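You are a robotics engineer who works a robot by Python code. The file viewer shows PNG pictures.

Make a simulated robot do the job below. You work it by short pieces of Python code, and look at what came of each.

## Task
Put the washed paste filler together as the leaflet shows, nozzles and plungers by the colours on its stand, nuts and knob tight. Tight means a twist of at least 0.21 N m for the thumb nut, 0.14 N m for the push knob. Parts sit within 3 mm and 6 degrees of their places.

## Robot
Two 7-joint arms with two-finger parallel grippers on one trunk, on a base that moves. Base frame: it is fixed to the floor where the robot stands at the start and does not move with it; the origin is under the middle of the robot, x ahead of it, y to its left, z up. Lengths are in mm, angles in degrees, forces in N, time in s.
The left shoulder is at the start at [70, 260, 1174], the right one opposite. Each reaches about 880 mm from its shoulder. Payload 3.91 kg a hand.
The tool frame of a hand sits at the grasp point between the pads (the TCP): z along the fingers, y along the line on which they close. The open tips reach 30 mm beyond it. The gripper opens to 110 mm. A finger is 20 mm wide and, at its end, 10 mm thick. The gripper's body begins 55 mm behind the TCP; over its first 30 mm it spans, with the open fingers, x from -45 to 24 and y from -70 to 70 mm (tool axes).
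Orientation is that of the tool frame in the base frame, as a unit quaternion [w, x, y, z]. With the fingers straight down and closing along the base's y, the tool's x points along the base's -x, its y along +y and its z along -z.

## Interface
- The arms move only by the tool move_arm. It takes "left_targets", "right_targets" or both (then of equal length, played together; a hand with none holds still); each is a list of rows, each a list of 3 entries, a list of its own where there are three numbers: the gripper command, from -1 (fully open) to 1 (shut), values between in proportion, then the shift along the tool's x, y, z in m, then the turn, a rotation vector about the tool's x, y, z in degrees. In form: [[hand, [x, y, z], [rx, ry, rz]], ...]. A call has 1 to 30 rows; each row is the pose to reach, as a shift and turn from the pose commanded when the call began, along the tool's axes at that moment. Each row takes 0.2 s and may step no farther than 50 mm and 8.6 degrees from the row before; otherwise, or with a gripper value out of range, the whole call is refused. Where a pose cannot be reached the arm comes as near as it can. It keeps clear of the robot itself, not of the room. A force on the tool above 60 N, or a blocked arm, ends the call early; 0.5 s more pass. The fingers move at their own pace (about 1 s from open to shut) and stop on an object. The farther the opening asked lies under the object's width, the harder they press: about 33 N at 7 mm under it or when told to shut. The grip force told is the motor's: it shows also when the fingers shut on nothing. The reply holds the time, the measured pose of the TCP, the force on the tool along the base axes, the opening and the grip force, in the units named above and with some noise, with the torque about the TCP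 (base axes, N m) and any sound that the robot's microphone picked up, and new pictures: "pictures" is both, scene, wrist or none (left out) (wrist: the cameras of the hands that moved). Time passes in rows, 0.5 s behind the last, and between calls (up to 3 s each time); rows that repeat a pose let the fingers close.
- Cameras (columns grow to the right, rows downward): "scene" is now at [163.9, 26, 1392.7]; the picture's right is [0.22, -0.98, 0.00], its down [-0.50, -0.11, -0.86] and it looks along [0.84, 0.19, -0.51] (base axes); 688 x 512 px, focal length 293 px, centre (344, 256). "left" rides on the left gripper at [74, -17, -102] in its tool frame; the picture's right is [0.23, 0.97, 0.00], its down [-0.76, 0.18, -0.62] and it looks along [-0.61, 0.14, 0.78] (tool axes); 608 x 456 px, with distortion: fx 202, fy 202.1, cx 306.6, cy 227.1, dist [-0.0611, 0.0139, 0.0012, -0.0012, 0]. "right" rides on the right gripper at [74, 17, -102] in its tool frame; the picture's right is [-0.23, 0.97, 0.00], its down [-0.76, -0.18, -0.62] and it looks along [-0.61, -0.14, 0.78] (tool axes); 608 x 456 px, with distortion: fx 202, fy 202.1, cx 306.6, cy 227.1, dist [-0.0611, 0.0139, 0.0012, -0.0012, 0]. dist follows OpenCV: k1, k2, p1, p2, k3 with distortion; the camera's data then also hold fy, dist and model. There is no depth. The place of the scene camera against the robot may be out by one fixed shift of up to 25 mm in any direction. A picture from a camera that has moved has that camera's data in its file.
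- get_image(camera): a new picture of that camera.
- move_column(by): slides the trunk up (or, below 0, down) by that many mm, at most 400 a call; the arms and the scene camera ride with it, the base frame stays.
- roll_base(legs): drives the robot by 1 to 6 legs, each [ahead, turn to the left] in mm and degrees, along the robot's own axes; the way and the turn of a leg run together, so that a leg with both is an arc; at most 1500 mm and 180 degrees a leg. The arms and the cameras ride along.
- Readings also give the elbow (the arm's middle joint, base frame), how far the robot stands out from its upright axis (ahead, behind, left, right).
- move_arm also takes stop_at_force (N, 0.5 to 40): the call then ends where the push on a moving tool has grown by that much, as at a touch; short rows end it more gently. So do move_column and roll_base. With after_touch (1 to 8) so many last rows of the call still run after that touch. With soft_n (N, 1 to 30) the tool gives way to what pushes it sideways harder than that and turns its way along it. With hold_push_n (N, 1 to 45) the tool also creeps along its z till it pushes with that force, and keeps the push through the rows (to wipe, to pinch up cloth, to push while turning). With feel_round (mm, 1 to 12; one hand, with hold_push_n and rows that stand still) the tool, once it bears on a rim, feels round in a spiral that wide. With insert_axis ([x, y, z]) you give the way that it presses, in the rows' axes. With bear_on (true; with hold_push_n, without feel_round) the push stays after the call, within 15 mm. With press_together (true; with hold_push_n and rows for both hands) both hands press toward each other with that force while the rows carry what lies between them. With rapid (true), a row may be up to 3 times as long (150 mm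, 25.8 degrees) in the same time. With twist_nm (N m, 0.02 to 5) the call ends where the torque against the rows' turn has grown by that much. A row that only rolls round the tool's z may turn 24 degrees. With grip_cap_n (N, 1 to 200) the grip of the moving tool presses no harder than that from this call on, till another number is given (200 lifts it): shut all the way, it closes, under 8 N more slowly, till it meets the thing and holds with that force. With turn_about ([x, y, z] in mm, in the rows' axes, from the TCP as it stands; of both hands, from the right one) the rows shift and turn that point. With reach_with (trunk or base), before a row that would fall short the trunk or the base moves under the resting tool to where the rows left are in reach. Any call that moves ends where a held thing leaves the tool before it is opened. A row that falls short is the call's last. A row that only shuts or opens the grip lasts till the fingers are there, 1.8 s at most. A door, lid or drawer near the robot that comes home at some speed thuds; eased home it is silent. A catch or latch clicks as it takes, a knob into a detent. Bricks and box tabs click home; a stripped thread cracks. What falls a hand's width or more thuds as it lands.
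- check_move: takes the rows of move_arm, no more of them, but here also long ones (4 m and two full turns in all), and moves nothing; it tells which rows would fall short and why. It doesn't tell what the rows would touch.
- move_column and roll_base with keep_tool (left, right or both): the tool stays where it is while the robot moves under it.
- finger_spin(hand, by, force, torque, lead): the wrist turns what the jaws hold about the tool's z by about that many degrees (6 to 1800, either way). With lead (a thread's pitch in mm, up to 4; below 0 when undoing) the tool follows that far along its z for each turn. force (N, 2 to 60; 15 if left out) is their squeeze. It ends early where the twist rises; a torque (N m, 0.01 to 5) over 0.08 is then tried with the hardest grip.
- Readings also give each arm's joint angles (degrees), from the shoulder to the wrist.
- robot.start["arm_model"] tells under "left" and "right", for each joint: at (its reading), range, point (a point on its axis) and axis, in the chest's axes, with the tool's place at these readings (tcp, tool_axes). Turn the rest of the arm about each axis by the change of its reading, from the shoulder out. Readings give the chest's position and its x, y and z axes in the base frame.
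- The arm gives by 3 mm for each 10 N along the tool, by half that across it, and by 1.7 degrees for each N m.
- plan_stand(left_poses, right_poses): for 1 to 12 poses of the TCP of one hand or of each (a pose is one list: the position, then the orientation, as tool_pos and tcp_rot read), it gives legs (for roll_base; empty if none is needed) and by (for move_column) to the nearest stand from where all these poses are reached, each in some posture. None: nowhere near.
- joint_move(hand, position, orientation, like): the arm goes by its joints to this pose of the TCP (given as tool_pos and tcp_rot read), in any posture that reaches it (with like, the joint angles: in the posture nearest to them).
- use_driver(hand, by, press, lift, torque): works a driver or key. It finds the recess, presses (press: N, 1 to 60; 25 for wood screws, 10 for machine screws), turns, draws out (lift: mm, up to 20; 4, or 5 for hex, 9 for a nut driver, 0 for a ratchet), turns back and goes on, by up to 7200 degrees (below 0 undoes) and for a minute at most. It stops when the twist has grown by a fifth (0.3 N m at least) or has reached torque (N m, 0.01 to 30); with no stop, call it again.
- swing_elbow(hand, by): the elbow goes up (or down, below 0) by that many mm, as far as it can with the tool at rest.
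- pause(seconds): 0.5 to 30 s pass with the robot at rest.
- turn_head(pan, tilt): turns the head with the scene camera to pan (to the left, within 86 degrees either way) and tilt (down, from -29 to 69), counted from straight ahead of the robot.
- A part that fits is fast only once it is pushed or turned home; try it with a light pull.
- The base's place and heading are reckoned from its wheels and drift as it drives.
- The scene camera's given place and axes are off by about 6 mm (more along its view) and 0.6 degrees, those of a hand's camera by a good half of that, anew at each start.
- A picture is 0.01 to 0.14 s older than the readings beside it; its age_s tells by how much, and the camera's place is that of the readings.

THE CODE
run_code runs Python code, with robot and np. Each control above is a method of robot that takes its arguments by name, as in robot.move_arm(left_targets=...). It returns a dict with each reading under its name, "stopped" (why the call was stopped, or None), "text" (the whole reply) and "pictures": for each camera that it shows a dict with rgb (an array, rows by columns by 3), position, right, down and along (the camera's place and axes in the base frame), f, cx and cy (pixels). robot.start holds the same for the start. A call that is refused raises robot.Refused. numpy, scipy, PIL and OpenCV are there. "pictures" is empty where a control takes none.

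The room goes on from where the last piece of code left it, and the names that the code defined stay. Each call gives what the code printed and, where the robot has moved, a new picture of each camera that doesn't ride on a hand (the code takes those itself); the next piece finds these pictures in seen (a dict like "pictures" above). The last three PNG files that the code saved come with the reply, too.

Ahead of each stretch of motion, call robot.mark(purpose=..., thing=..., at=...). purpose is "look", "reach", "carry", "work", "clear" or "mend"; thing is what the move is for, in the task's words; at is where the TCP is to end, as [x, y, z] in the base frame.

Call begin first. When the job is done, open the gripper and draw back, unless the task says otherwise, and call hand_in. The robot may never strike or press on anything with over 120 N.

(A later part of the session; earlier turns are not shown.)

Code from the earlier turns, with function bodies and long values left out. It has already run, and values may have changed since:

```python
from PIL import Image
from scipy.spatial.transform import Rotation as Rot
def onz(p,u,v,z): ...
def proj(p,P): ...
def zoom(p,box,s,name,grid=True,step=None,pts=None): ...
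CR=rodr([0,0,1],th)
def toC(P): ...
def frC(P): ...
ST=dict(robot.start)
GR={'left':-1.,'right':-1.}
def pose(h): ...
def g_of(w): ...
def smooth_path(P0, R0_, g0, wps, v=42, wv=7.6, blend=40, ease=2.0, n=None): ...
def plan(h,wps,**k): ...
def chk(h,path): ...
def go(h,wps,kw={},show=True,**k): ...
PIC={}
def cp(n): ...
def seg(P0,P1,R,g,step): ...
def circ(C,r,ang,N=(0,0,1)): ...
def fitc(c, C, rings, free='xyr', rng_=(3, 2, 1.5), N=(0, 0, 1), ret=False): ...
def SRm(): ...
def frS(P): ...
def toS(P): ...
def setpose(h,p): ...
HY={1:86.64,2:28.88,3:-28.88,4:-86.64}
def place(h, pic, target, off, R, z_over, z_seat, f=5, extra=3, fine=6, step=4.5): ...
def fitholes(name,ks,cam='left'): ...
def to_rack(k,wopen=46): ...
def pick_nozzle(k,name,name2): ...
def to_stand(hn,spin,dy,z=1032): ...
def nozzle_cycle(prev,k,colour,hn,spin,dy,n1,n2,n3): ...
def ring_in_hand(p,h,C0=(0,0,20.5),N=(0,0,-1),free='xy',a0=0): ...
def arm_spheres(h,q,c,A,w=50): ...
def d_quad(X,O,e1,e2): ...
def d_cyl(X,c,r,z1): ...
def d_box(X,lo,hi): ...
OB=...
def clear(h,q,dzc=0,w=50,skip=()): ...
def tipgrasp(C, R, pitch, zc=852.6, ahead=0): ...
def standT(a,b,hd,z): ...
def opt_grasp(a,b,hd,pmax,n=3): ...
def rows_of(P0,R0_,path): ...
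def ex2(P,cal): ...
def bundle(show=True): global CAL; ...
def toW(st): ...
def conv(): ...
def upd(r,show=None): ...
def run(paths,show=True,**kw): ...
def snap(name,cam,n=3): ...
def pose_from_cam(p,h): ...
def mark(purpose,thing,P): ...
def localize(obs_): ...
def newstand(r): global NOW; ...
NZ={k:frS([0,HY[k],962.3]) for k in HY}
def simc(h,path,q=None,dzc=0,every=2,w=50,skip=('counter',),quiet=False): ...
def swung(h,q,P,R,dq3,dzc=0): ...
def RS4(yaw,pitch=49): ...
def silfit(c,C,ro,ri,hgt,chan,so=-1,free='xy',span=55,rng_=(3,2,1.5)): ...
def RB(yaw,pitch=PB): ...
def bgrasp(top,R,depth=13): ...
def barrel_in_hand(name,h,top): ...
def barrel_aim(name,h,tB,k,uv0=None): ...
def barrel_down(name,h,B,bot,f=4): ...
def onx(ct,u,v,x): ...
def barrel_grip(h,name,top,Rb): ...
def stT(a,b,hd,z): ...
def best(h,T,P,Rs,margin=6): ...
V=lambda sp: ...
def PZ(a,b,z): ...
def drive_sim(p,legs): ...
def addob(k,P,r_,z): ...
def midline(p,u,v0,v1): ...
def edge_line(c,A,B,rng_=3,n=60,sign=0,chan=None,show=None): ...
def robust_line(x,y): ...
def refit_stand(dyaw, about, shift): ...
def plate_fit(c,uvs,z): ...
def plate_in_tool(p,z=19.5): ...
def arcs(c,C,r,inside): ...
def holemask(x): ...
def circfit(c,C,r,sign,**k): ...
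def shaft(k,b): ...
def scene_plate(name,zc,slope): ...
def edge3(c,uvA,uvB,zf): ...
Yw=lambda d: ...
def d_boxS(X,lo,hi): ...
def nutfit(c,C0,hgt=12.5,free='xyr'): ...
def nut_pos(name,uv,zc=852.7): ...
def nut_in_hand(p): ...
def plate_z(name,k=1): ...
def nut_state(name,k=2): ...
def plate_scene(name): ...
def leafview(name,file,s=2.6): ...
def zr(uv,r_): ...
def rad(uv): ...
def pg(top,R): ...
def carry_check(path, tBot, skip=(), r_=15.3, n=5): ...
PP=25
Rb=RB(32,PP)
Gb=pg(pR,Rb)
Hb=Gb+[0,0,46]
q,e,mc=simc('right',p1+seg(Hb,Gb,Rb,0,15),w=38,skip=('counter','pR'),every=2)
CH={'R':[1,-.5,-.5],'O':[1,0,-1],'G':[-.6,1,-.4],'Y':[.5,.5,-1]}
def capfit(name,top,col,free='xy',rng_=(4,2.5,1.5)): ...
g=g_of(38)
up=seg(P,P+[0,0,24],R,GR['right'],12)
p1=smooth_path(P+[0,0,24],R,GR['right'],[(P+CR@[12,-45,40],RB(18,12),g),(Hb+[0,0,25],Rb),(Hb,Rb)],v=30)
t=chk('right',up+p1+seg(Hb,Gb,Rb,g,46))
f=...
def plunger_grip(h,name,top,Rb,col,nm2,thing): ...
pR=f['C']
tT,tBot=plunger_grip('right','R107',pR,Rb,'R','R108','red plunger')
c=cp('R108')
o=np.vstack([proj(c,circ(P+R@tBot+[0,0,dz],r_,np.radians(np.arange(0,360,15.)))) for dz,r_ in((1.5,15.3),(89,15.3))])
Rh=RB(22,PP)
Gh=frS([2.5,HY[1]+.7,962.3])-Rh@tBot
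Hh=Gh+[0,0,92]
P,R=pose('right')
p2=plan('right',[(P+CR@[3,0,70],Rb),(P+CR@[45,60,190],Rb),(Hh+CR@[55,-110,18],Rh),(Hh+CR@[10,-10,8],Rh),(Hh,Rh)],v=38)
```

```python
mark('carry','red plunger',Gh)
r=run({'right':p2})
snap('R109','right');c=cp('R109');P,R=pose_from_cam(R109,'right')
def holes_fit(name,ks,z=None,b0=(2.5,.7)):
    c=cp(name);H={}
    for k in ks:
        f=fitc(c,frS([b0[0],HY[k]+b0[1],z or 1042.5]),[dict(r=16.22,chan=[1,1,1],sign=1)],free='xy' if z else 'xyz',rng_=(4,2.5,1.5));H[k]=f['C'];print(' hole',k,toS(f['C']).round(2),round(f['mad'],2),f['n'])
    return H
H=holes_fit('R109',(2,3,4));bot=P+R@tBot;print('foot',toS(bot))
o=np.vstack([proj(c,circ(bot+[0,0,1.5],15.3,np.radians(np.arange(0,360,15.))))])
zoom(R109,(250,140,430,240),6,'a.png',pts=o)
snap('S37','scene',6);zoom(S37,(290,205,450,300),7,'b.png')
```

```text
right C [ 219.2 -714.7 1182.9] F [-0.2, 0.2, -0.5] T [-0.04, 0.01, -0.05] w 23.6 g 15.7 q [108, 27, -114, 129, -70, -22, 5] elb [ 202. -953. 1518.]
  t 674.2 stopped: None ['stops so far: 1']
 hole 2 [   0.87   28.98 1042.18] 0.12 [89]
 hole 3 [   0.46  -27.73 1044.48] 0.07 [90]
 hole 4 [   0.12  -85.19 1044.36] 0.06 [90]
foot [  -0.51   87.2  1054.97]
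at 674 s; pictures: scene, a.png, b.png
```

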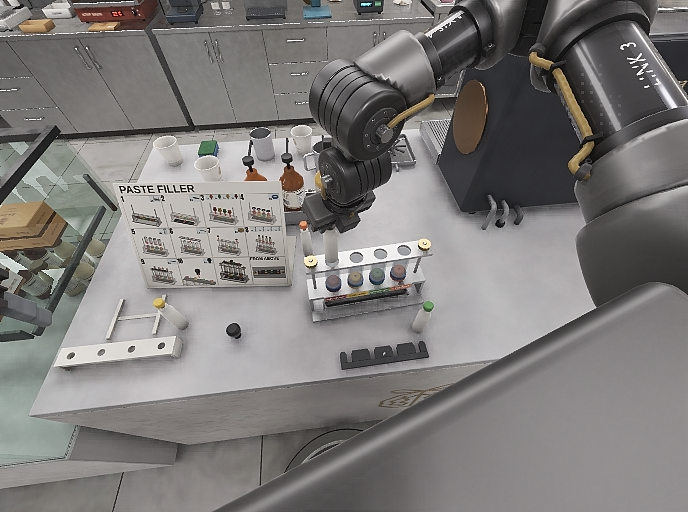

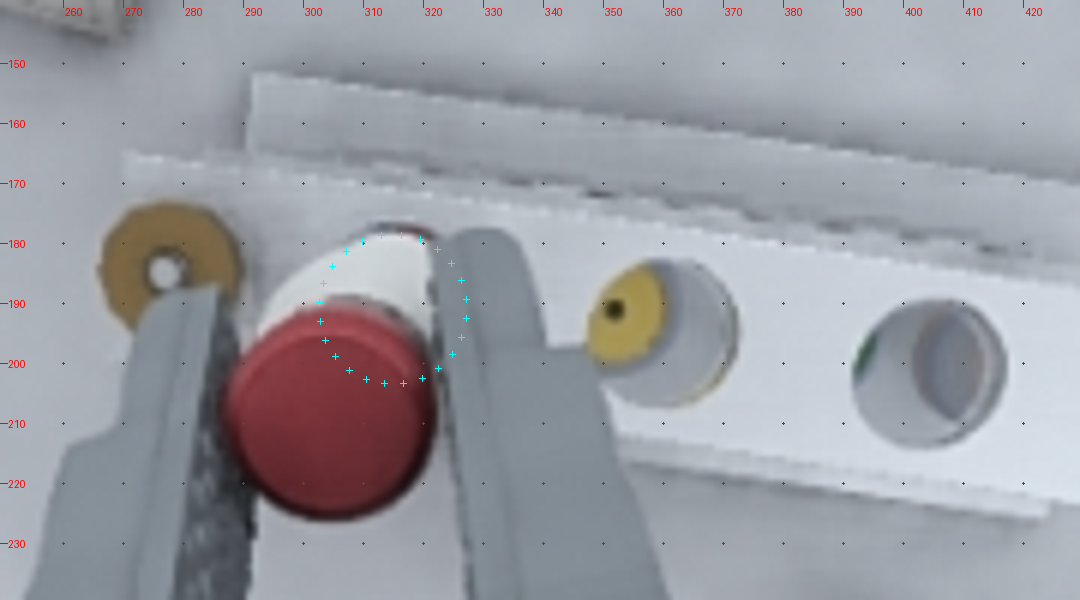

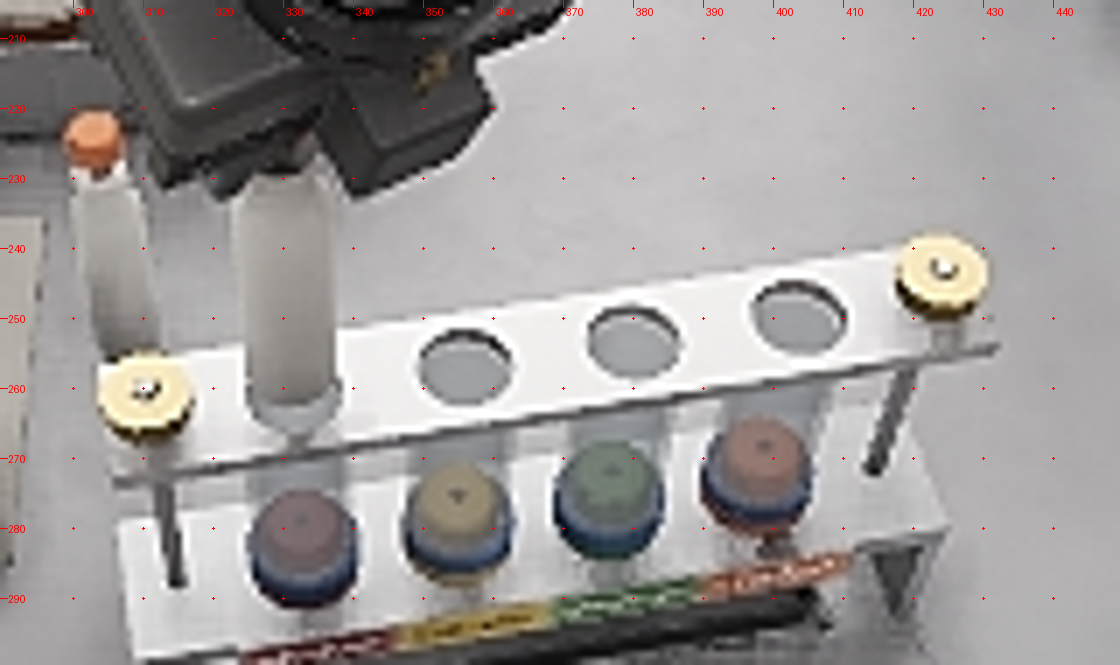

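```python
def hole_target(name,k,ks,z=1043.3):
    H=holes_fit(name,ks,z);S_=np.array([toS(H[j]) for j in ks]);y=np.array([HY[j] for j in ks])
    w=1/(1+np.abs(y-HY[k])/58.);b=np.average(S_[:,1]-y,weights=w)+HY[k]
    a=np.polyval(np.polyfit(y,S_[:,0],1,w=w),HY[k]) if len(ks)>1 else S_[0,0]
    print('target',round(a,2),round(b,2));return frS([a,b,z])
def plunger_down(h,name,tgt,bot,f=4):
    P,R=setpose(h,PIC[name][0]);xy=P[:2]+(tgt-bot)[:2];zof=lambda zb:np.r_[xy,P[2]-bot[2]+zb];g=GR[h]
    pl=seg(P,zof(1047),R,g,3.5)+seg(zof(1047),zof(1028),R,g,2.4)+seg(zof(1028),zof(970),R,g,5)+seg(zof(970),zof(958),R,g,2)
    r=run({h:pl},stop_at_force=f);print('foot at z',round(r[h+'_tool_pos'][2]-P[2]+bot[2],1));return r
tgt=hole_target('R109',1,(2,3,4))
r=plunger_down('right','R109',tgt,bot)
snap('R110','right');zoom(R110,(220,120,430,260),5,'a.png')
snap('S38','scene',6);zoom(S38,(290,205,450,300),7,'b.png')
```

```text
hole 2 [   0.94   29.21 1043.3 ] 0.12 [87]
 hole 3 [   0.36  -28.2  1043.3 ] 0.07 [90]
 hole 4 [   0.02  -85.84 1043.3 ] 0.07 [90]
target 1.41 87.19
right C [ 221.  -715.1 1093. ] F [0.3, -0.7, 0.2] T [0.0, 0.05, -0.02] w 23.6 g 15.8 q [96, 26, -118, 123, -65, -34, -2] elb [ 216. -944. 1445.]
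  t 680.2 stopped: stopped in row 28 (right hand): the force on the tool changed by as much as was asked; the commanded pose now lies on the row's line, as far along as  ['stops so far: 1']
foot at z 963.1
at 680 s; pictures: scene, a.png, b.png
```

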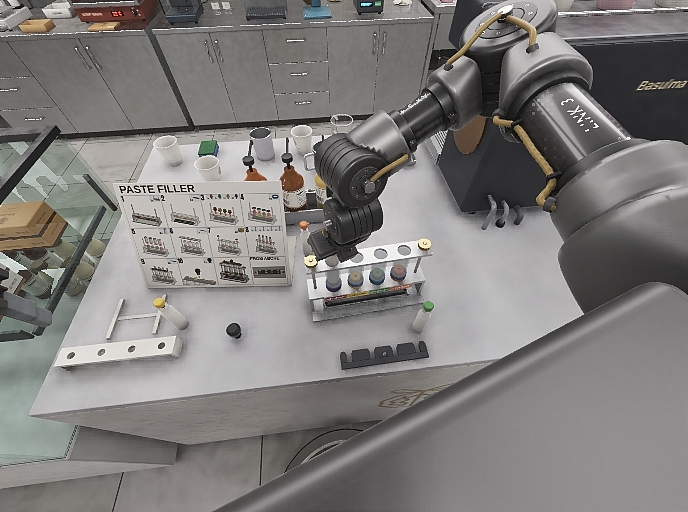

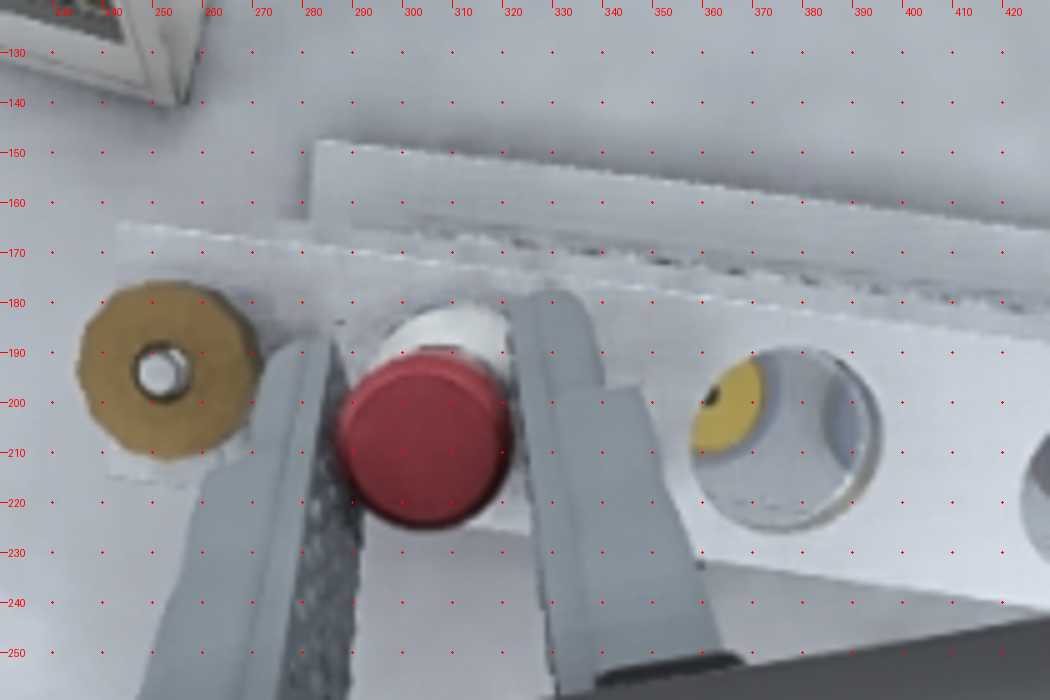

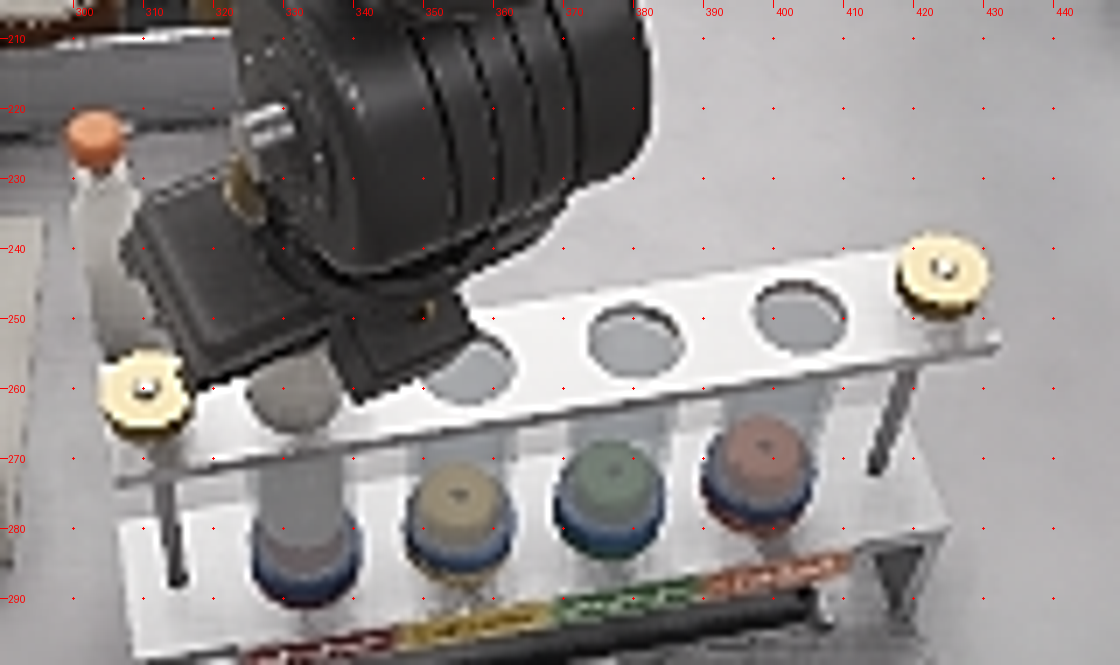

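```python
addob('pR',NZ[1],12,1098)
def pg(top,R): return bgrasp(top,R,depth=19)
P,R=pose('right');pO=frC([399.5,-646.5,986.5])
for pit,yw in ((30,50),(30,65),(35,50),(35,65),(35,80),(25,65)):
    Rb=RB(yw,pit);Gb=pg(pO,Rb);Hb=Gb+[0,0,50]
    p1=smooth_path(P+[0,0,42],R,0,[(P+CR@[50,-5,55],RB(30,pit)),(Hb+CR@[-35,-45,50],Rb),(Hb,Rb)],v=36)
    q,e,mc=simc('right',p1[1:]+seg(Hb,Gb,Rb,0,10)+seg(Gb,Gb+CR@[0,-10,70],Rb,0,15),w=36,skip=('counter','pO'),quiet=True);print(pit,yw,len(p1),e,mc,q.round())
    Rh=RB(38,pit);tB_=Rb.T@(pO-[0,0,134.2]-Gb);Gh=frS([1,HY[4]+.7,962.3])-Rh@tB_;Hh=Gh+[0,0,92]
    p2=smooth_path(Gb,Rb,0,[(Gb+CR@[0,-8,60],Rb),(Gb+CR@[-25,-110,170],RB(50,pit)),(Hh+CR@[55,25,12],Rh),(Hh+CR@[8,3,6],Rh),(Hh,Rh)],v=40)
    print('     ',simc('right',p2+seg(Hh,Gh,Rh,0,30),q=q,w=24,skip=('counter','pO'),quiet=True),carry_check(p2,tB_,('pO',)))
```

```text
30 50 9 0.0 (20, 'leaf', 'finger') [  87.   26. -117.   78.  -34.   -7.  -70.]
      (array([  95.66,   67.54, -123.7 ,  128.59,  -37.61,  -31.04,  -65.33]), np.float64(0.0), (17, 'nutR', 'finger')) (7, 'plate', [235.0, -885.0, 1054.0])
30 65 11 0.0 (23, 'leaf', 'finger') [  87.   27. -118.   74.  -31.    4.  -86.]
      (array([  94.62,   67.8 , -122.23,  128.58,  -38.28,  -31.06,  -65.38]), np.float64(0.0), (17, 'nutR', 'finger')) (7, 'plate', [235.0, -885.0, 1054.0])
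35 50 10 0.0 (19, 'leaf', 'finger') [  86.   29. -116.   82.  -28.  -11.  -73.]
      (array([  92.17,   70.92, -123.39,  129.61,  -29.01,  -34.15,  -73.13]), np.float64(0.0), (17, 'nutR', 'finger')) (7, 'plate', [235.0, -885.0, 1054.0])
35 65 11 0.0 (23, 'leaf', 'finger') [  85.   30. -117.   77.  -26.    2.  -88.]
      (array([  91.02,   71.17, -121.81,  129.61,  -29.65,  -34.16,  -73.17]), np.float64(0.0), (17, 'nutR', 'finger')) (7, 'plate', [235.0, -885.0, 1054.0])
35 80 13 0.0 (25, 'pR', 'finger') [  86.   28. -118.   69.  -26.   17. -102.]
      (array([  90.24,   71.32, -120.76,  129.6 ,  -30.06,  -34.17,  -73.19]), np.float64(0.0), (17, 'nutR', 'finger')) (7, 'plate', [235.0, -885.0, 1054.0])
25 65 11 0.0 (13, 'leaf', 'camera') [  89.   23. -119.   71.  -36.    7.  -85.]
      (array([  97.47,   64.27, -122.83,  127.11,  -44.95,  -27.07,  -59.25]), np.float64(0.0), (15, 'leaf', 'camera')) (7, 'plate', [235.0, -885.0, 1054.0])
at 680 s; pictures: none, as the robot has not moved
```

```python
P,R=setpose('right',R110);g=g_of(33);PP=33
Rb=RB(65,PP);Gb=pg(pO,Rb);Hb=Gb+CR@[0,-4,50]
up=[(P,R,g),(P,R,g)]+seg(P,P+[0,0,44],R,g,15)
p1=smooth_path(P+[0,0,44],R,g,[(P+CR@[50,-5,58],RB(32,30)),(Hb+CR@[-35,-45,50],Rb,g_of(37)),(Hb,Rb)],v=36)
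t=chk('right',up+p1+seg(Hb,Gb,Rb,g_of(37),50));print(t);q=simc('right',p1+seg(Hb,Gb,Rb,0,17),w=37,skip=('counter','pO'),every=2)
if t.startswith('every'):
    mark('clear','red plunger',P+[0,0,44]);r=run({'right':up},show=False)
    mark('reach','orange plunger',Gb);r=run({'right':p1})
    snap('R111','right');f=capfit('R111',pO,'O');zoom(R111,(150,40,450,280),3.6,'a.png',pts=f['out'])
```

```text
every row is in reach
0 [ 229. -716. 1141.] err 0.0 [ 102.   28. -116.  126.  -67.  -29.   -2.] elb [ 212. -960. 1479.] [(20, 'pR', 'finger'), (59, 'nutL', 'finger')]
2 [ 280. -717. 1141.] err 0.0 [  99.   37. -114.  118.  -54.  -27.  -34.] elb [  203. -1016.  1459.] [(39, 'pR', 'finger'), (71, 'nutL', 'finger')]
4 [ 323. -710. 1109.] err 0.0 [  94.   39. -115.  105.  -39.  -18.  -64.] elb [  200. -1033.  1429.] [(57, 'pR', 'housing'), (74, 'plate', 'finger')]
6 [ 363. -694. 1073.] err 0.0 [  90.   36. -117.   90.  -30.   -4.  -83.] elb [  206. -1011.  1403.] [(60, 'pR', 'housing'), (74, 'leaf', 'finger')]
8 [ 393. -662. 1033.] err 0.0 [  85.   28. -117.   75.  -27.    2.  -88.] elb [ 214. -961. 1372.] [(31, 'leaf', 'finger'), (73, 'syrup', 'housing')]
10 [ 397. -655. 1011.] err 0.0 [  82.   26. -118.   71.  -25.    3.  -89.] elb [ 213. -947. 1356.] [(29, 'leaf', 'finger'), (69, 'syrup', 'housing')]
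12 [ 397. -652.  978.] err 0.0 [  78.   24. -118.   65.  -23.    4.  -91.] elb [ 209. -934. 1331.] [(34, 'leaf', 'camera'), (65, 'caddy', 'finger')]
right C [ 397.  -656.4 1027.5] F [0.0, -0.4, -0.1] T [0.02, -0.04, 0.0] w 37.4 g 0.1 q [83, 28, -114, 73, -29, 2, -90] elb [ 211. -958. 1361.]
  t 684.4 stopped: None ['stops so far: 1']
cap [ 401.77 -649.4   986.5 ] [11. 11.] 0.17 [43, 43]
at 684 s; pictures: scene, a.png
```

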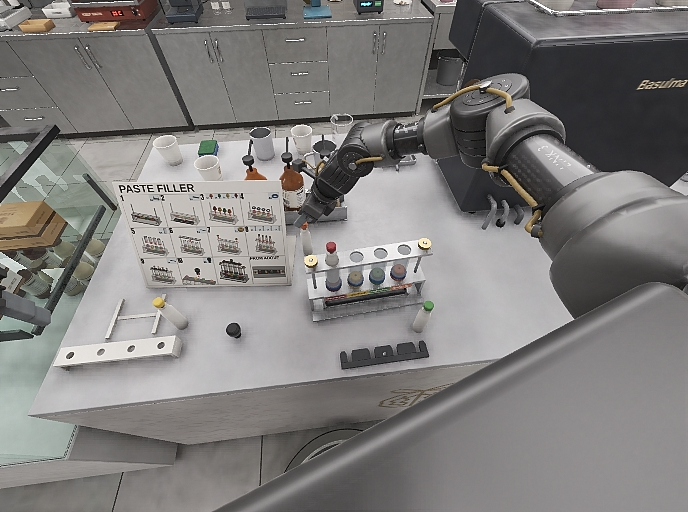

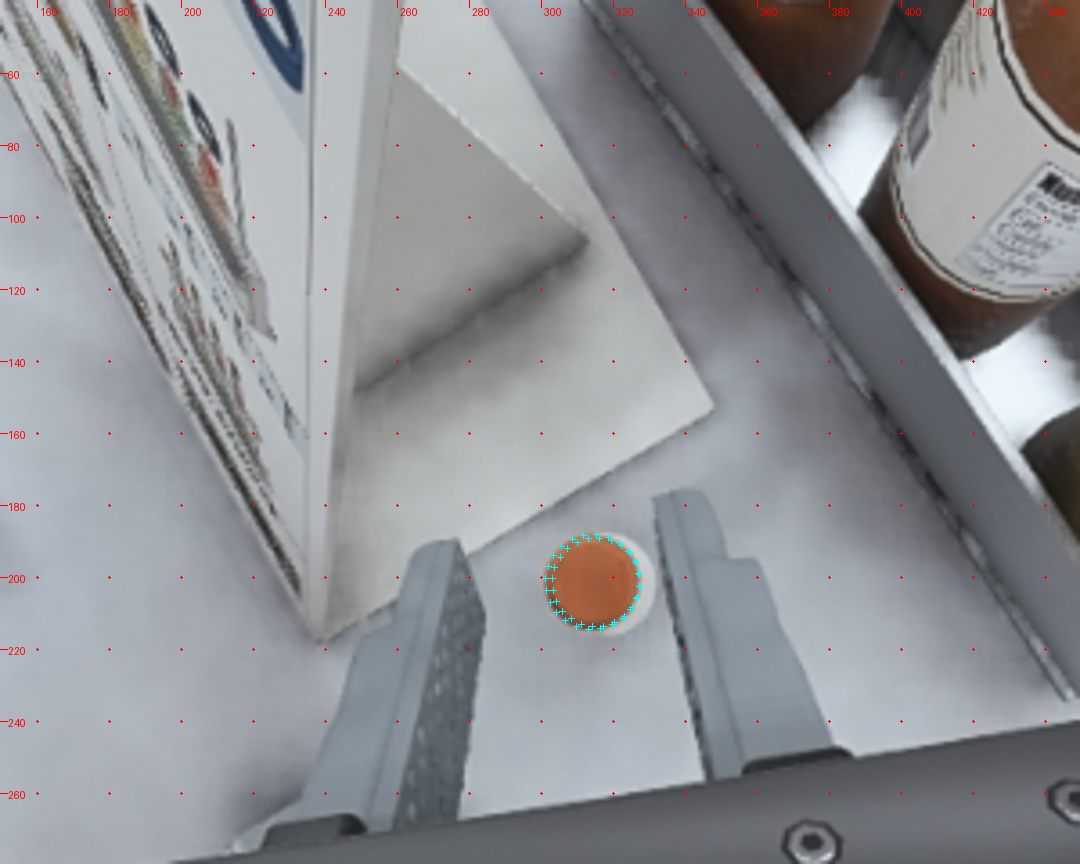

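```python
pO=f['C'];tT,tBot=plunger_grip('right','R111',pO,Rb,'O','R112','orange plunger')
Rh=RB(38,PP);Gh=frS([0.5,HY[4]+.8,962.3])-Rh@tBot;Hh=Gh+[0,0,92]
P,R=pose('right')
p2=plan('right',[(P+CR@[0,-10,55],Rb),(P+CR@[-25,-110,170],RB(50,PP)),(Hh+CR@[55,25,12],Rh),(Hh+CR@[8,3,6],Rh),(Hh,Rh)],v=38)
t=chk('right',p2+seg(Hh,Gh,Rh,GR['right'],46));print(t,carry_check(p2,tBot,('pO',)),simc('right',p2,w=24,skip=('counter','pO'),quiet=True))
if t.startswith('every') and r['right_gripper_width']>20:
    mark('carry','orange plunger',Gh);r=run({'right':p2})
    snap('R113','right');c=cp('R113');P,R=pose_from_cam(R113,'right');bot=P+R@tBot;print('foot',toS(bot))
    f=capfit('R113',P+R@tT,'O');print(R.T@(f['C']-P))
    tgt=hole_target('R113',4,(2,3))
    zoom(R113,(200,140,380,260),6,'a.png',pts=proj(c,circ(tgt,16.2,np.radians(np.arange(0,360,15.)))))
    snap('S39','scene',6);zoom(S39,(290,205,450,300),7,'b.png')
```

```text
right C [ 401.9 -654.6  977. ] F [1.4, 0.5, 1.2] T [-0.01, -0.08, -0.03] w 25.9 g 16.1 q [77, 24, -115, 64, -25, 4, -93] elb [ 207. -938. 1324.]
  t 687.1 stopped: None ['stops so far: 1']
cap [ 401.28 -648.42  986.5 ] [11. 11.] 0.2 [29, 43]
in hand [ 9.85 -0.7  -5.13] [-63.43  -0.33 107.3 ]
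every row is in reach (7, 'plate', [235.0, -885.0, 1054.0]) (array([ 105.51,   71.95, -112.85,  136.29,  -54.85,  -23.74,  -53.91]), np.float64(0.0), (37, 'leaf', 'camera'))
right C [ 227.8 -886.4 1178.9] F [0.4, -0.4, -1.6] T [0.0, 0.01, 0.02] w 25.9 g 16.0 q [107, 71, -114, 137, -56, -24, -52] elb [   84. -1205.  1449.]
  t 690.2 stopped: None ['stops so far: 1']
foot [  -2.5   -84.02 1053.99]
cap [ 231.72 -882.84 1188.18] [11. 11.] 0.18 [28, 35]
[ 9.86 -0.7  -5.12]
 hole 2 [   0.44   26.37 1043.3 ] 0.3 [88]
 hole 3 [  -0.09  -30.57 1043.3 ] 0.24 [74]
target -0.63 -88.66
at 690 s; pictures: scene, a.png, b.png
```

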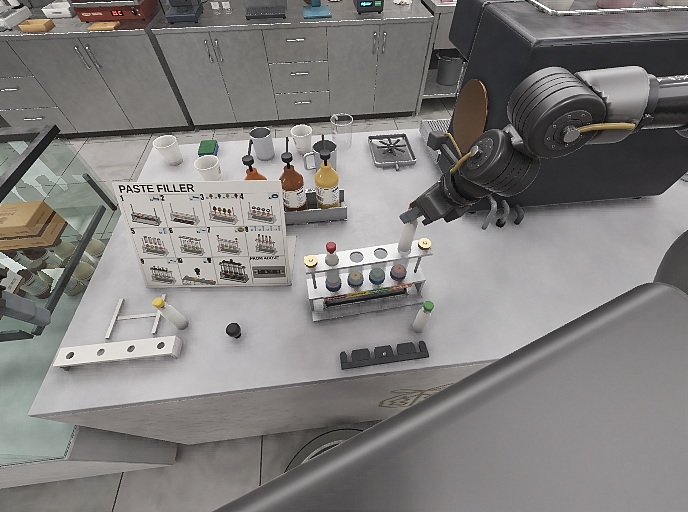

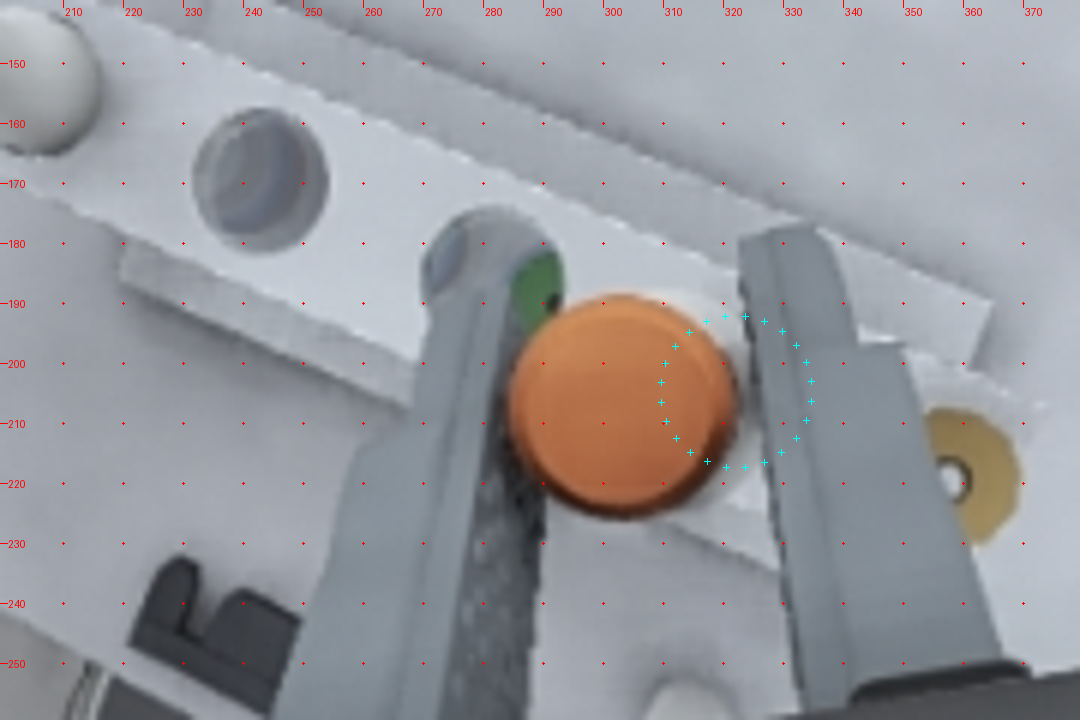

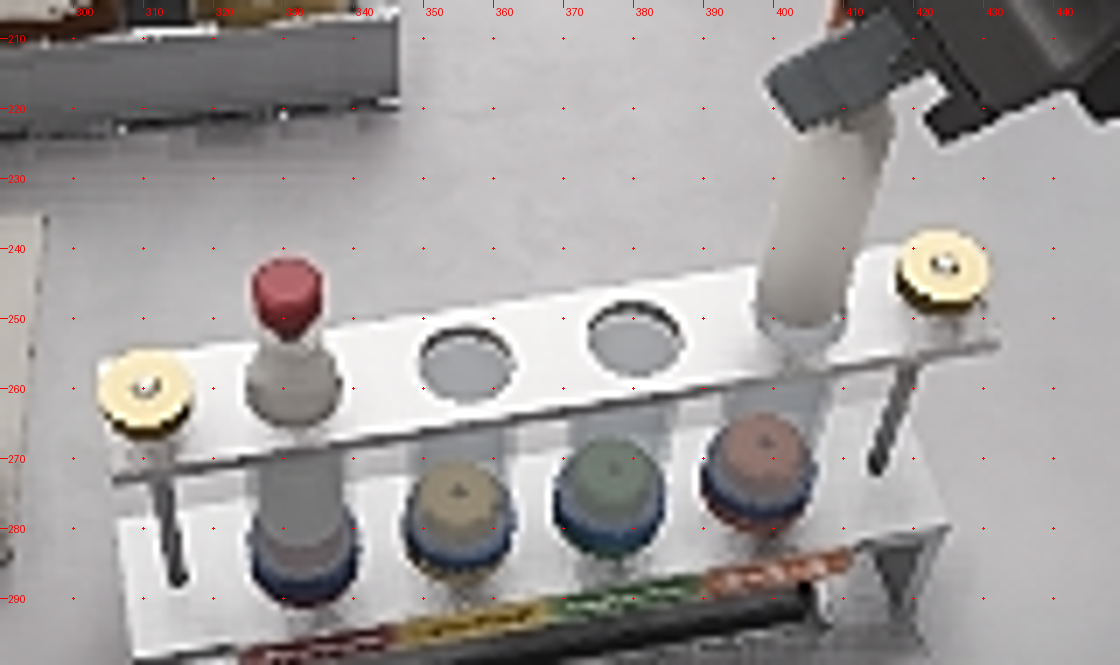

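```python
H=holes_fit('R113',(2,3),b0=(0,-2))
print('nut',toS(onz(c,358,219.3,1058.5)),'dot3',toS(onz(c,291.8,189.8,962.3)),toS(P),toS(pose('right')[0]),np.degrees(Rot.from_matrix(Rh.T@R).as_rotvec()))
o=np.vstack([proj(c,circ(H[k],16.22,np.radians(np.arange(0,360,15.)))) for k in H])
zoom(R113,(220,145,310,205),12,'a.png',pts=o)
def scene_foot(name,k,zf,ks):
    s=cp(name);Hs={j:fitc(s,frS([7,HY[j],1042]),[dict(r=16.25,chan=[1,1,1],sign=1)],free='xy',rng_=(3,2,1.5,1.2))['C'] for j in ks}
    S_=np.array([toS(Hs[j]) for j in ks]);y=np.array([HY[j] for j in ks]);t=frS([np.polyval(np.polyfit(y,S_[:,0],1),HY[k]),np.mean(S_[:,1]-y)+HY[k],zf])
    d=np.array(s['position'])-t;a0=np.degrees(np.arctan2(d[1],d[0]))
    f=fitc(s,t,[dict(r=15,chan=[1,1,1],sign=1,ang=np.arange(-85,86,5.)+a0)],free='xy',rng_=(2,1.5,1.2));print(name,'foot - hole',(SRm().T@(f['C']-t)).round(1),round(f['mad'],2),f['n']);return f
f1=scene_foot('S37',1,1054.5,(2,3,4));f2=scene_foot('S39',4,1053.5,(2,3))
ims=[zoom(S37,(315,235,345,270),16,None,pts=f1['out']),zoom(S39,(390,225,420,260),16,None,pts=f2['out'])]
W_=Image.new('RGB',(960,560));[W_.paste(im,(480*k,0)) for k,im in enumerate(ims)];W_.save('b.png')
```

```text
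hole 2 [   0.39   29.51 1036.49] 0.07 [89]
 hole 3 [   0.11  -28.95 1037.3 ] 0.14 [74]
nut [   1.19 -135.48 1058.5 ] dot3 [ -0.1  -28.79 962.3 ] [  -6.47  -86.81 1178.54] [  -6.42  -86.38 1178.9 ] [-0.18 -0.19  0.06]
S37 foot - hole [0.4 0.7 0. ] 0.09 [28]
S39 foot - hole [0. 2. 0.] 0.12 [31]
at 690 s; pictures: a.png, b.png
```

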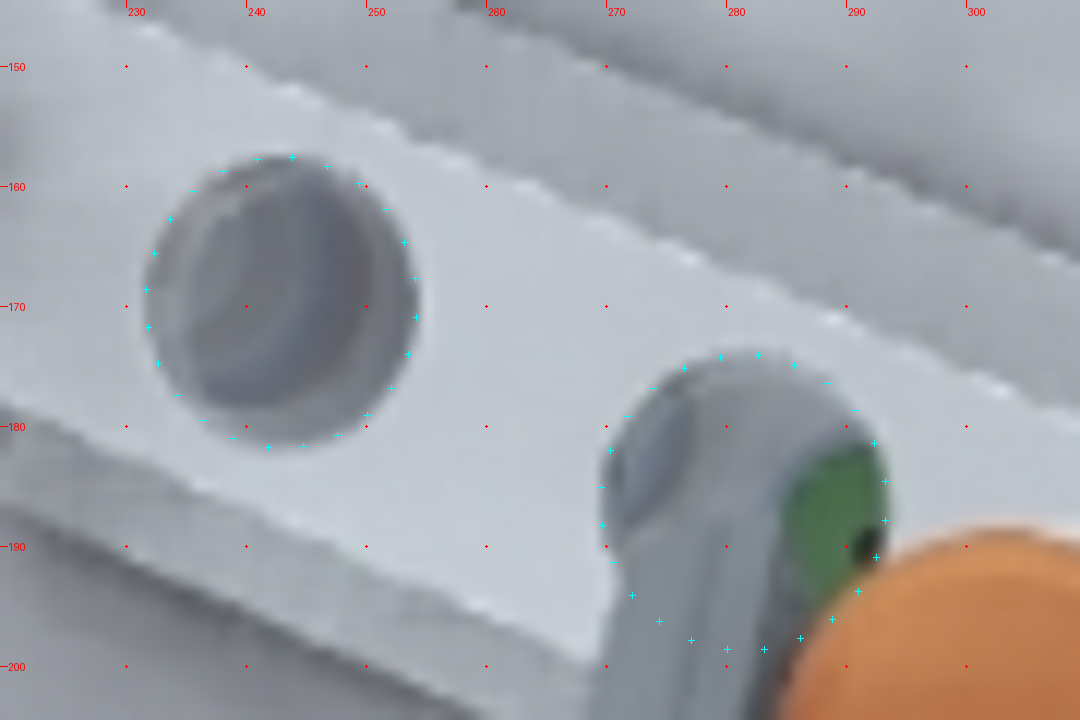

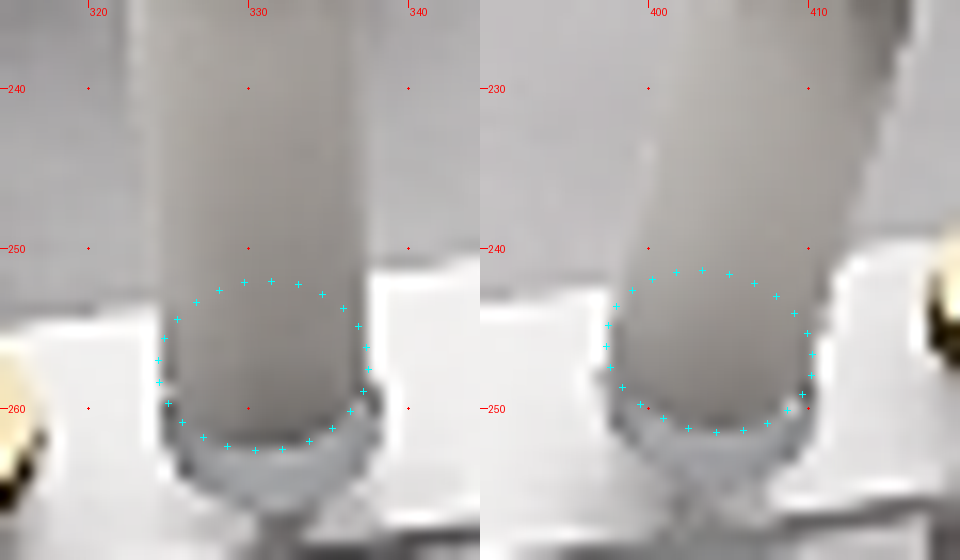

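```python
tgt=bot+SRm()@[2.5,-2.4,0]
r=plunger_down('right','R113',tgt,bot)
snap('R114','right');zoom(R114,(150,100,430,280),4,'a.png')
snap('S40','scene',6);zoom(S40,(290,205,450,300),7,'b.png')
```

```text
right C [ 231.1 -888.6 1085.9] F [0.8, -0.7, -0.3] T [-0.01, -0.06, -0.01] w 25.8 g 15.6 q [88, 70, -116, 129, -35, -34, -70] elb [   90. -1203.  1403.]
  t 696.7 stopped: stopped in row 29 (right hand): the force on the tool changed by as much as was asked; the commanded pose now lies on the row's line, as far along as  ['stops so far: 1']
foot at z 961.3
at 697 s; pictures: scene, a.png, b.png
```

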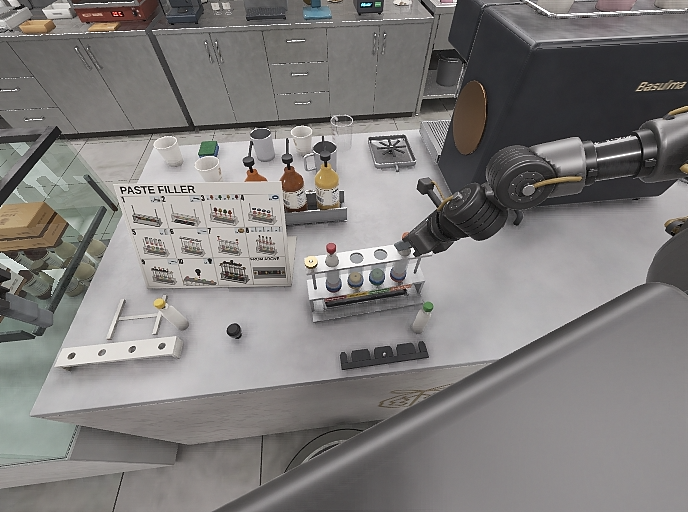

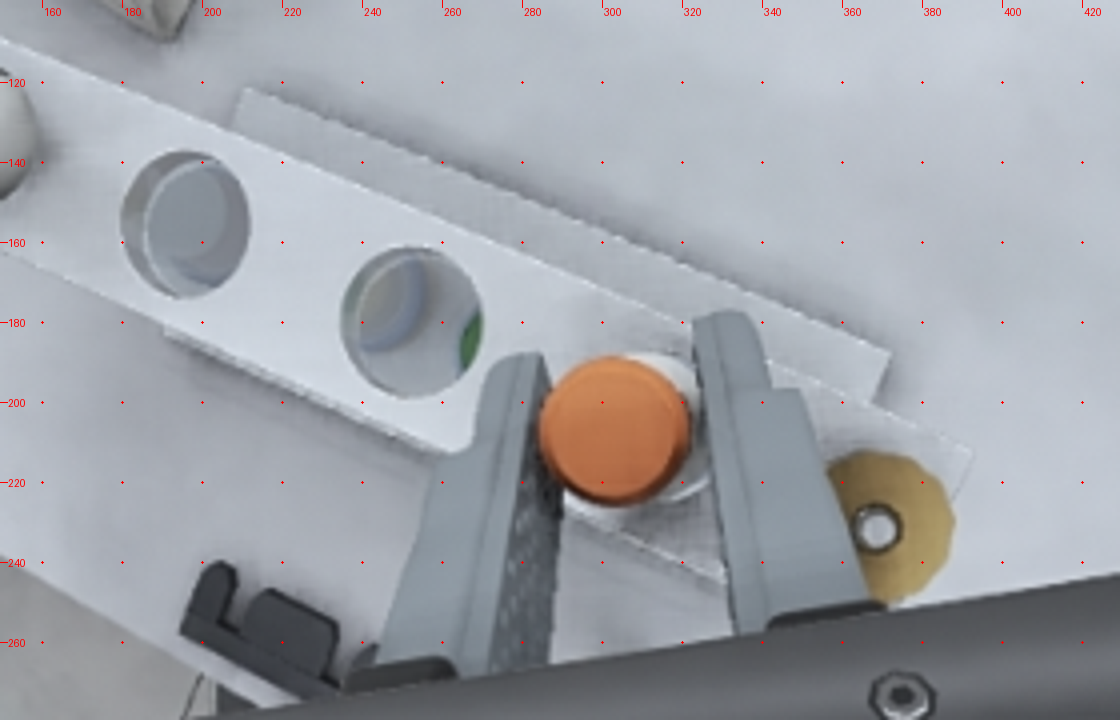

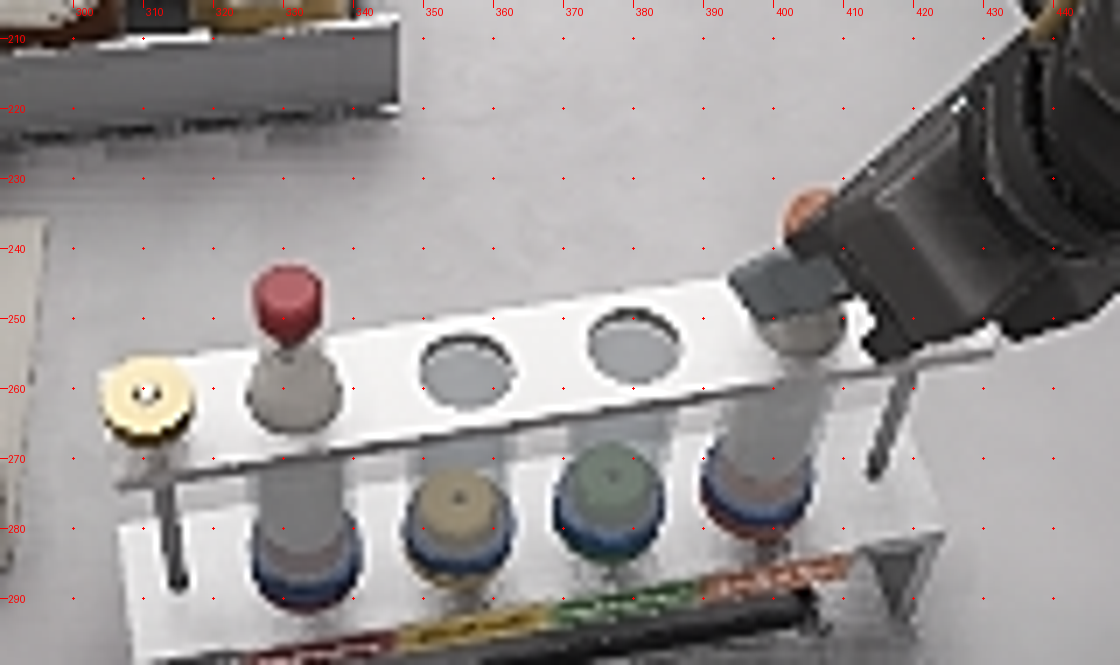

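```python
addob('pO',NZ[4],12,1098)
def pg(top,R): return bgrasp(top,R,depth=10)
P,R=pose('right');pG=onz(cp('R106'),320,248.5,986.5);print(toC(pG));pG=frC([113.5,-924,986.5])
for pit,yw,yh in ((8,40,30),(8,70,40),(15,70,40),(15,90,45),(25,90,50),(25,105,55)):
    Rb=RB(yw,pit);Gb=pg(pG,Rb);Hb=Gb+[0,0,46]
    p1=smooth_path(P+[0,0,44],R,0,[(P+CR@[-55,-22,48],RB((38+yw)/2,(33+pit)/2-4)),(Hb+CR@[10,0,40],Rb),(Hb,Rb)],v=36)
    q,e,mc=simc('right',p1[1:]+seg(Hb,Gb,Rb,0,15),w=36,skip=('counter','pG'),quiet=True);print(pit,yw,len(p1),e,mc,q.round())
    Rh=RB(yh,pit);tB_=Rb.T@(pG-[0,0,134.2]-Gb);Gh=frS([0.5,HY[3],962.3])-Rh@tB_;Hh=Gh+[0,0,92]
    p2=smooth_path(Gb,Rb,0,[(Gb+CR@[5,8,60],Rb),(Gb+CR@[45,75,185],Rb),(Hh+CR@[-45,-4,12],Rh),(Hh+CR@[-6,0,6],Rh),(Hh,Rh)],v=40)
    print('     ',simc('right',p2+seg(Hh,Gh,Rh,0,30),q=q,w=24,skip=('counter','pG'),quiet=True),carry_check(p2,tB_,('pG',)))
```

```text
[ 122.51 -922.28  986.5 ]
8 40 8 0.0 (14, 'pO', 'finger') [  80.   60. -124.  130.  -50.  -35.  -55.]
      (array([ 100.17,   43.65, -119.78,  119.16,  -62.47,  -11.19,  -30.82]), np.float64(0.0), (18, 'pO', 'finger')) (7, 'plate', [231.0, -829.0, 1054.0])
8 70 9 0.0 (12, 'pO', 'finger') [  80.   62. -123.  128.  -48.  -29.  -89.]
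      (array([  99.29,   44.9 , -118.31,  118.72,  -62.38,  -10.33,  -42.32]), np.float64(0.0), (20, 'pO', 'finger')) (7, 'plate', [231.0, -829.0, 1054.0])
15 70 9 0.0 (12, 'pO', 'finger') [  77.   69. -123.  128.  -37.  -28. -100.]
      (array([  98.18,   48.91, -118.14,  123.  ,  -58.14,  -18.2 ,  -43.84]), np.float64(0.0), (19, 'pO', 'finger')) (7, 'plate', [231.0, -829.0, 1054.0])
15 90 11 0.0 (11, 'pO', 'finger') [  79.   68. -123.  125.  -40.  -20. -119.]
      (array([  97.47,   49.92, -117.  ,  122.48,  -57.8 ,  -16.96,  -50.27]), np.float64(0.0), (20, 'pO', 'finger')) (7, 'plate', [231.0, -829.0, 1054.0])
25 90 11 0.0 (11, 'pO', 'finger') [  77.   74. -125.  122.  -28.  -11. -130.]
      (array([  93.6 ,   57.75, -115.61,  125.95,  -47.49,  -23.83,  -64.21]), np.float64(0.0), (17, 'pO', 'finger')) (7, 'plate', [231.0, -829.0, 1054.0])
25 105 13 0.0 (11, 'pO', 'finger') [  79.   71. -124.  119.  -34.   -4. -141.]
      (array([  93.09,   58.72, -114.78,  124.86,  -46.68,  -20.83,  -70.77]), np.float64(0.0), (18, 'pO', 'finger')) (7, 'plate', [231.0, -829.0, 1054.0])
at 697 s; pictures: none, as the robot has not moved
```

```python
P,R=setpose('right',R114);g=g_of(34);PP=12;pG=frC([115,-924,986.5])
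Rb=RB(40,PP);Gb=pg(pG,Rb);Hb=Gb+[0,0,46]
up=[(P,R,g),(P,R,g)]+seg(P,P+[0,0,50],R,g,17)
p1=smooth_path(P+[0,0,50],R,g,[(P+CR@[-60,-22,48],RB(39,18),g_of(38)),(Hb+CR@[4,0,45],Rb),(Hb,Rb)],v=34)
t=chk('right',up+p1+seg(Hb,Gb,Rb,g_of(38),46));print(t,simc('right',p1+seg(Hb,Gb,Rb,0,17),w=37,skip=('counter','pG'),quiet=True))
if t.startswith('every'):
    mark('clear','orange plunger',P+[0,0,50]);r=run({'right':up},show=False)
    mark('reach','green plunger',Gb);r=run({'right':p1})
    snap('R115','right');f=capfit('R115',pG,'G',rng_=(6,4,2.5,1.5));zoom(R115,(150,40,450,280),3.6,'a.png',pts=f['out'])
```

```text
every row is in reach (array([  77.53,   63.65, -123.39,  130.52,  -44.13,  -38.24,  -61.3 ]), np.float64(0.0), (16, 'pO', 'finger'))
right C [ 114.7 -925.4 1032.7] F [-0.2, -0.2, 0.1] T [-0.01, 0.0, -0.04] w 37.7 g 0.1 q [86, 65, -123, 137, -54, -35, -52] elb [  110. -1178.  1390.]
  t 700.6 stopped: None ['stops so far: 1']
cap [ 111.08 -922.85  986.5 ] [11. 11.] 0.4 [43, 43]
at 701 s; pictures: scene, a.png
```

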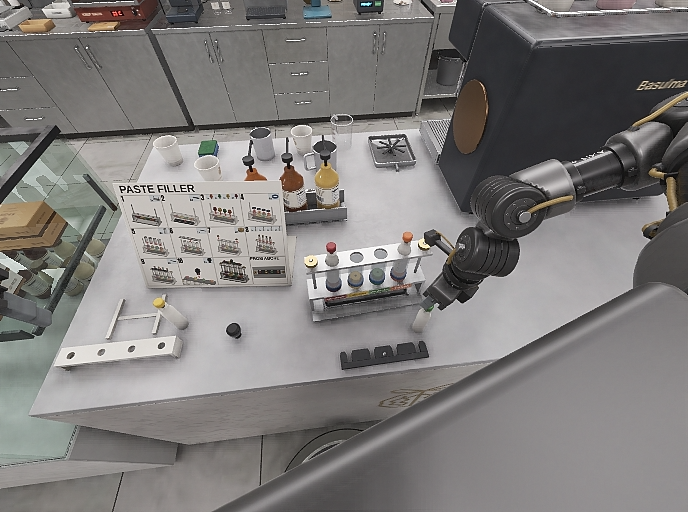

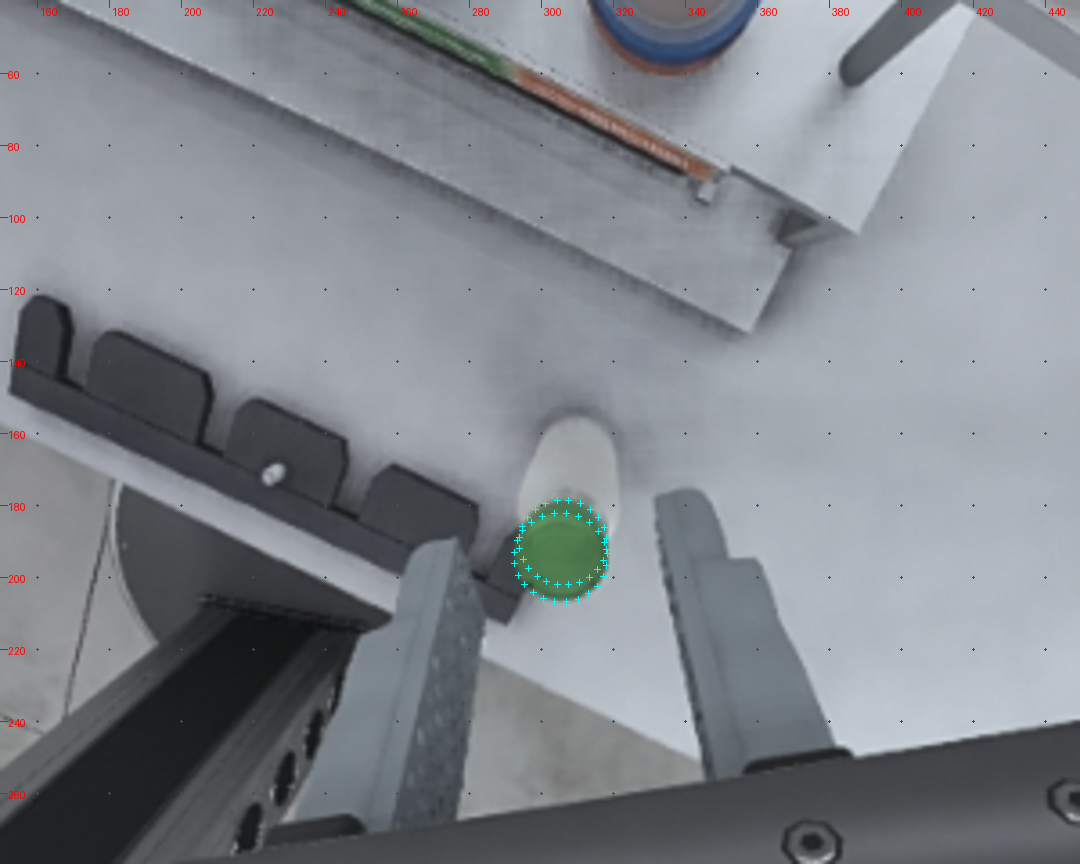

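```python
pG=f['C'];tT,tBot=plunger_grip('right','R115',pG,Rb,'G','R116','green plunger')
Rh=RB(32,PP);Gh=frS([0.7,HY[3],962.3])-Rh@tBot;Hh=Gh+[0,0,92]
P,R=pose('right')
p2=plan('right',[(P+CR@[5,8,60],Rb),(P+CR@[45,75,190],Rb),(Hh+CR@[-45,-4,14],Rh),(Hh+CR@[-6,0,6],Rh),(Hh,Rh)],v=38)
t=chk('right',p2+seg(Hh,Gh,Rh,GR['right'],46));print(t,carry_check(p2,tBot,('pG',)),carry_check(p2[:-4],tBot,('pG',)),simc('right',p2,w=24,skip=('counter','pG'),quiet=True))
if t.startswith('every') and ST['right_gripper_width']>19:
    mark('carry','green plunger',Gh);r=run({'right':p2})
    snap('R117','right');c=cp('R117');P,R=pose_from_cam(R117,'right');bot=P+R@tBot;print('foot',toS(bot))
    f=capfit('R117',P+R@tT,'G');print(R.T@(f['C']-P))
    H=holes_fit('R117',(2,),b0=(.5,0));H=holes_fit('R117',(2,),z=1042.5,b0=(.5,0))
    zoom(R117,(220,120,400,240),6,'a.png',pts=proj(c,circ(bot+[0,0,1.5],15.3,np.radians(np.arange(0,360,15.)))))
    snap('S41','scene',6);zoom(S41,(290,205,450,300),7,'b.png')
```

```text
right C [ 109.9 -924.1  988. ] F [-0.4, -0.6, 0.8] T [-0.03, 0.03, 0.01] w 21.9 g 15.7 q [76, 64, -122, 131, -45, -39, -61] elb [  109. -1178.  1362.]
  t 703.2 stopped: None ['stops so far: 1']
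cap [ 111.3  -922.94  986.5 ] [11. 11.] 0.48 [36, 36]
in hand [ 3.2  -0.04  0.93] [-24.86   0.09 132.16]
every row is in reach (7, 'plate', [231.0, -829.0, 1054.0]) (42, 'plate', [152.0, -858.0, 1022.0]) (array([ 119.43,   43.93, -127.89,  127.02,  -59.16,   -3.65,  -27.12]), np.float64(0.1), (50, 'pO', 'camera'))
right C [ 227.4 -829.3 1188. ] F [0.1, -0.2, -2.3] T [-0.03, 0.01, -0.01] w 22.0 g 16.2 q [111, 47, -115, 127, -69, -4, -27] elb [  166. -1082.  1510.]
  t 705.7 stopped: None ['stops so far: 1']
foot [   0.23  -27.97 1053.29]
cap [ 230.57 -827.63 1187.49] [11. 11.] 0.28 [35, 26]
[2.75 0.28 0.84]
 hole 2 [   1.94   29.62 1041.43] 0.07 [90]
 hole 2 [   2.13   29.42 1042.5 ] 0.1 [90]
at 706 s; pictures: scene, a.png, b.png
```

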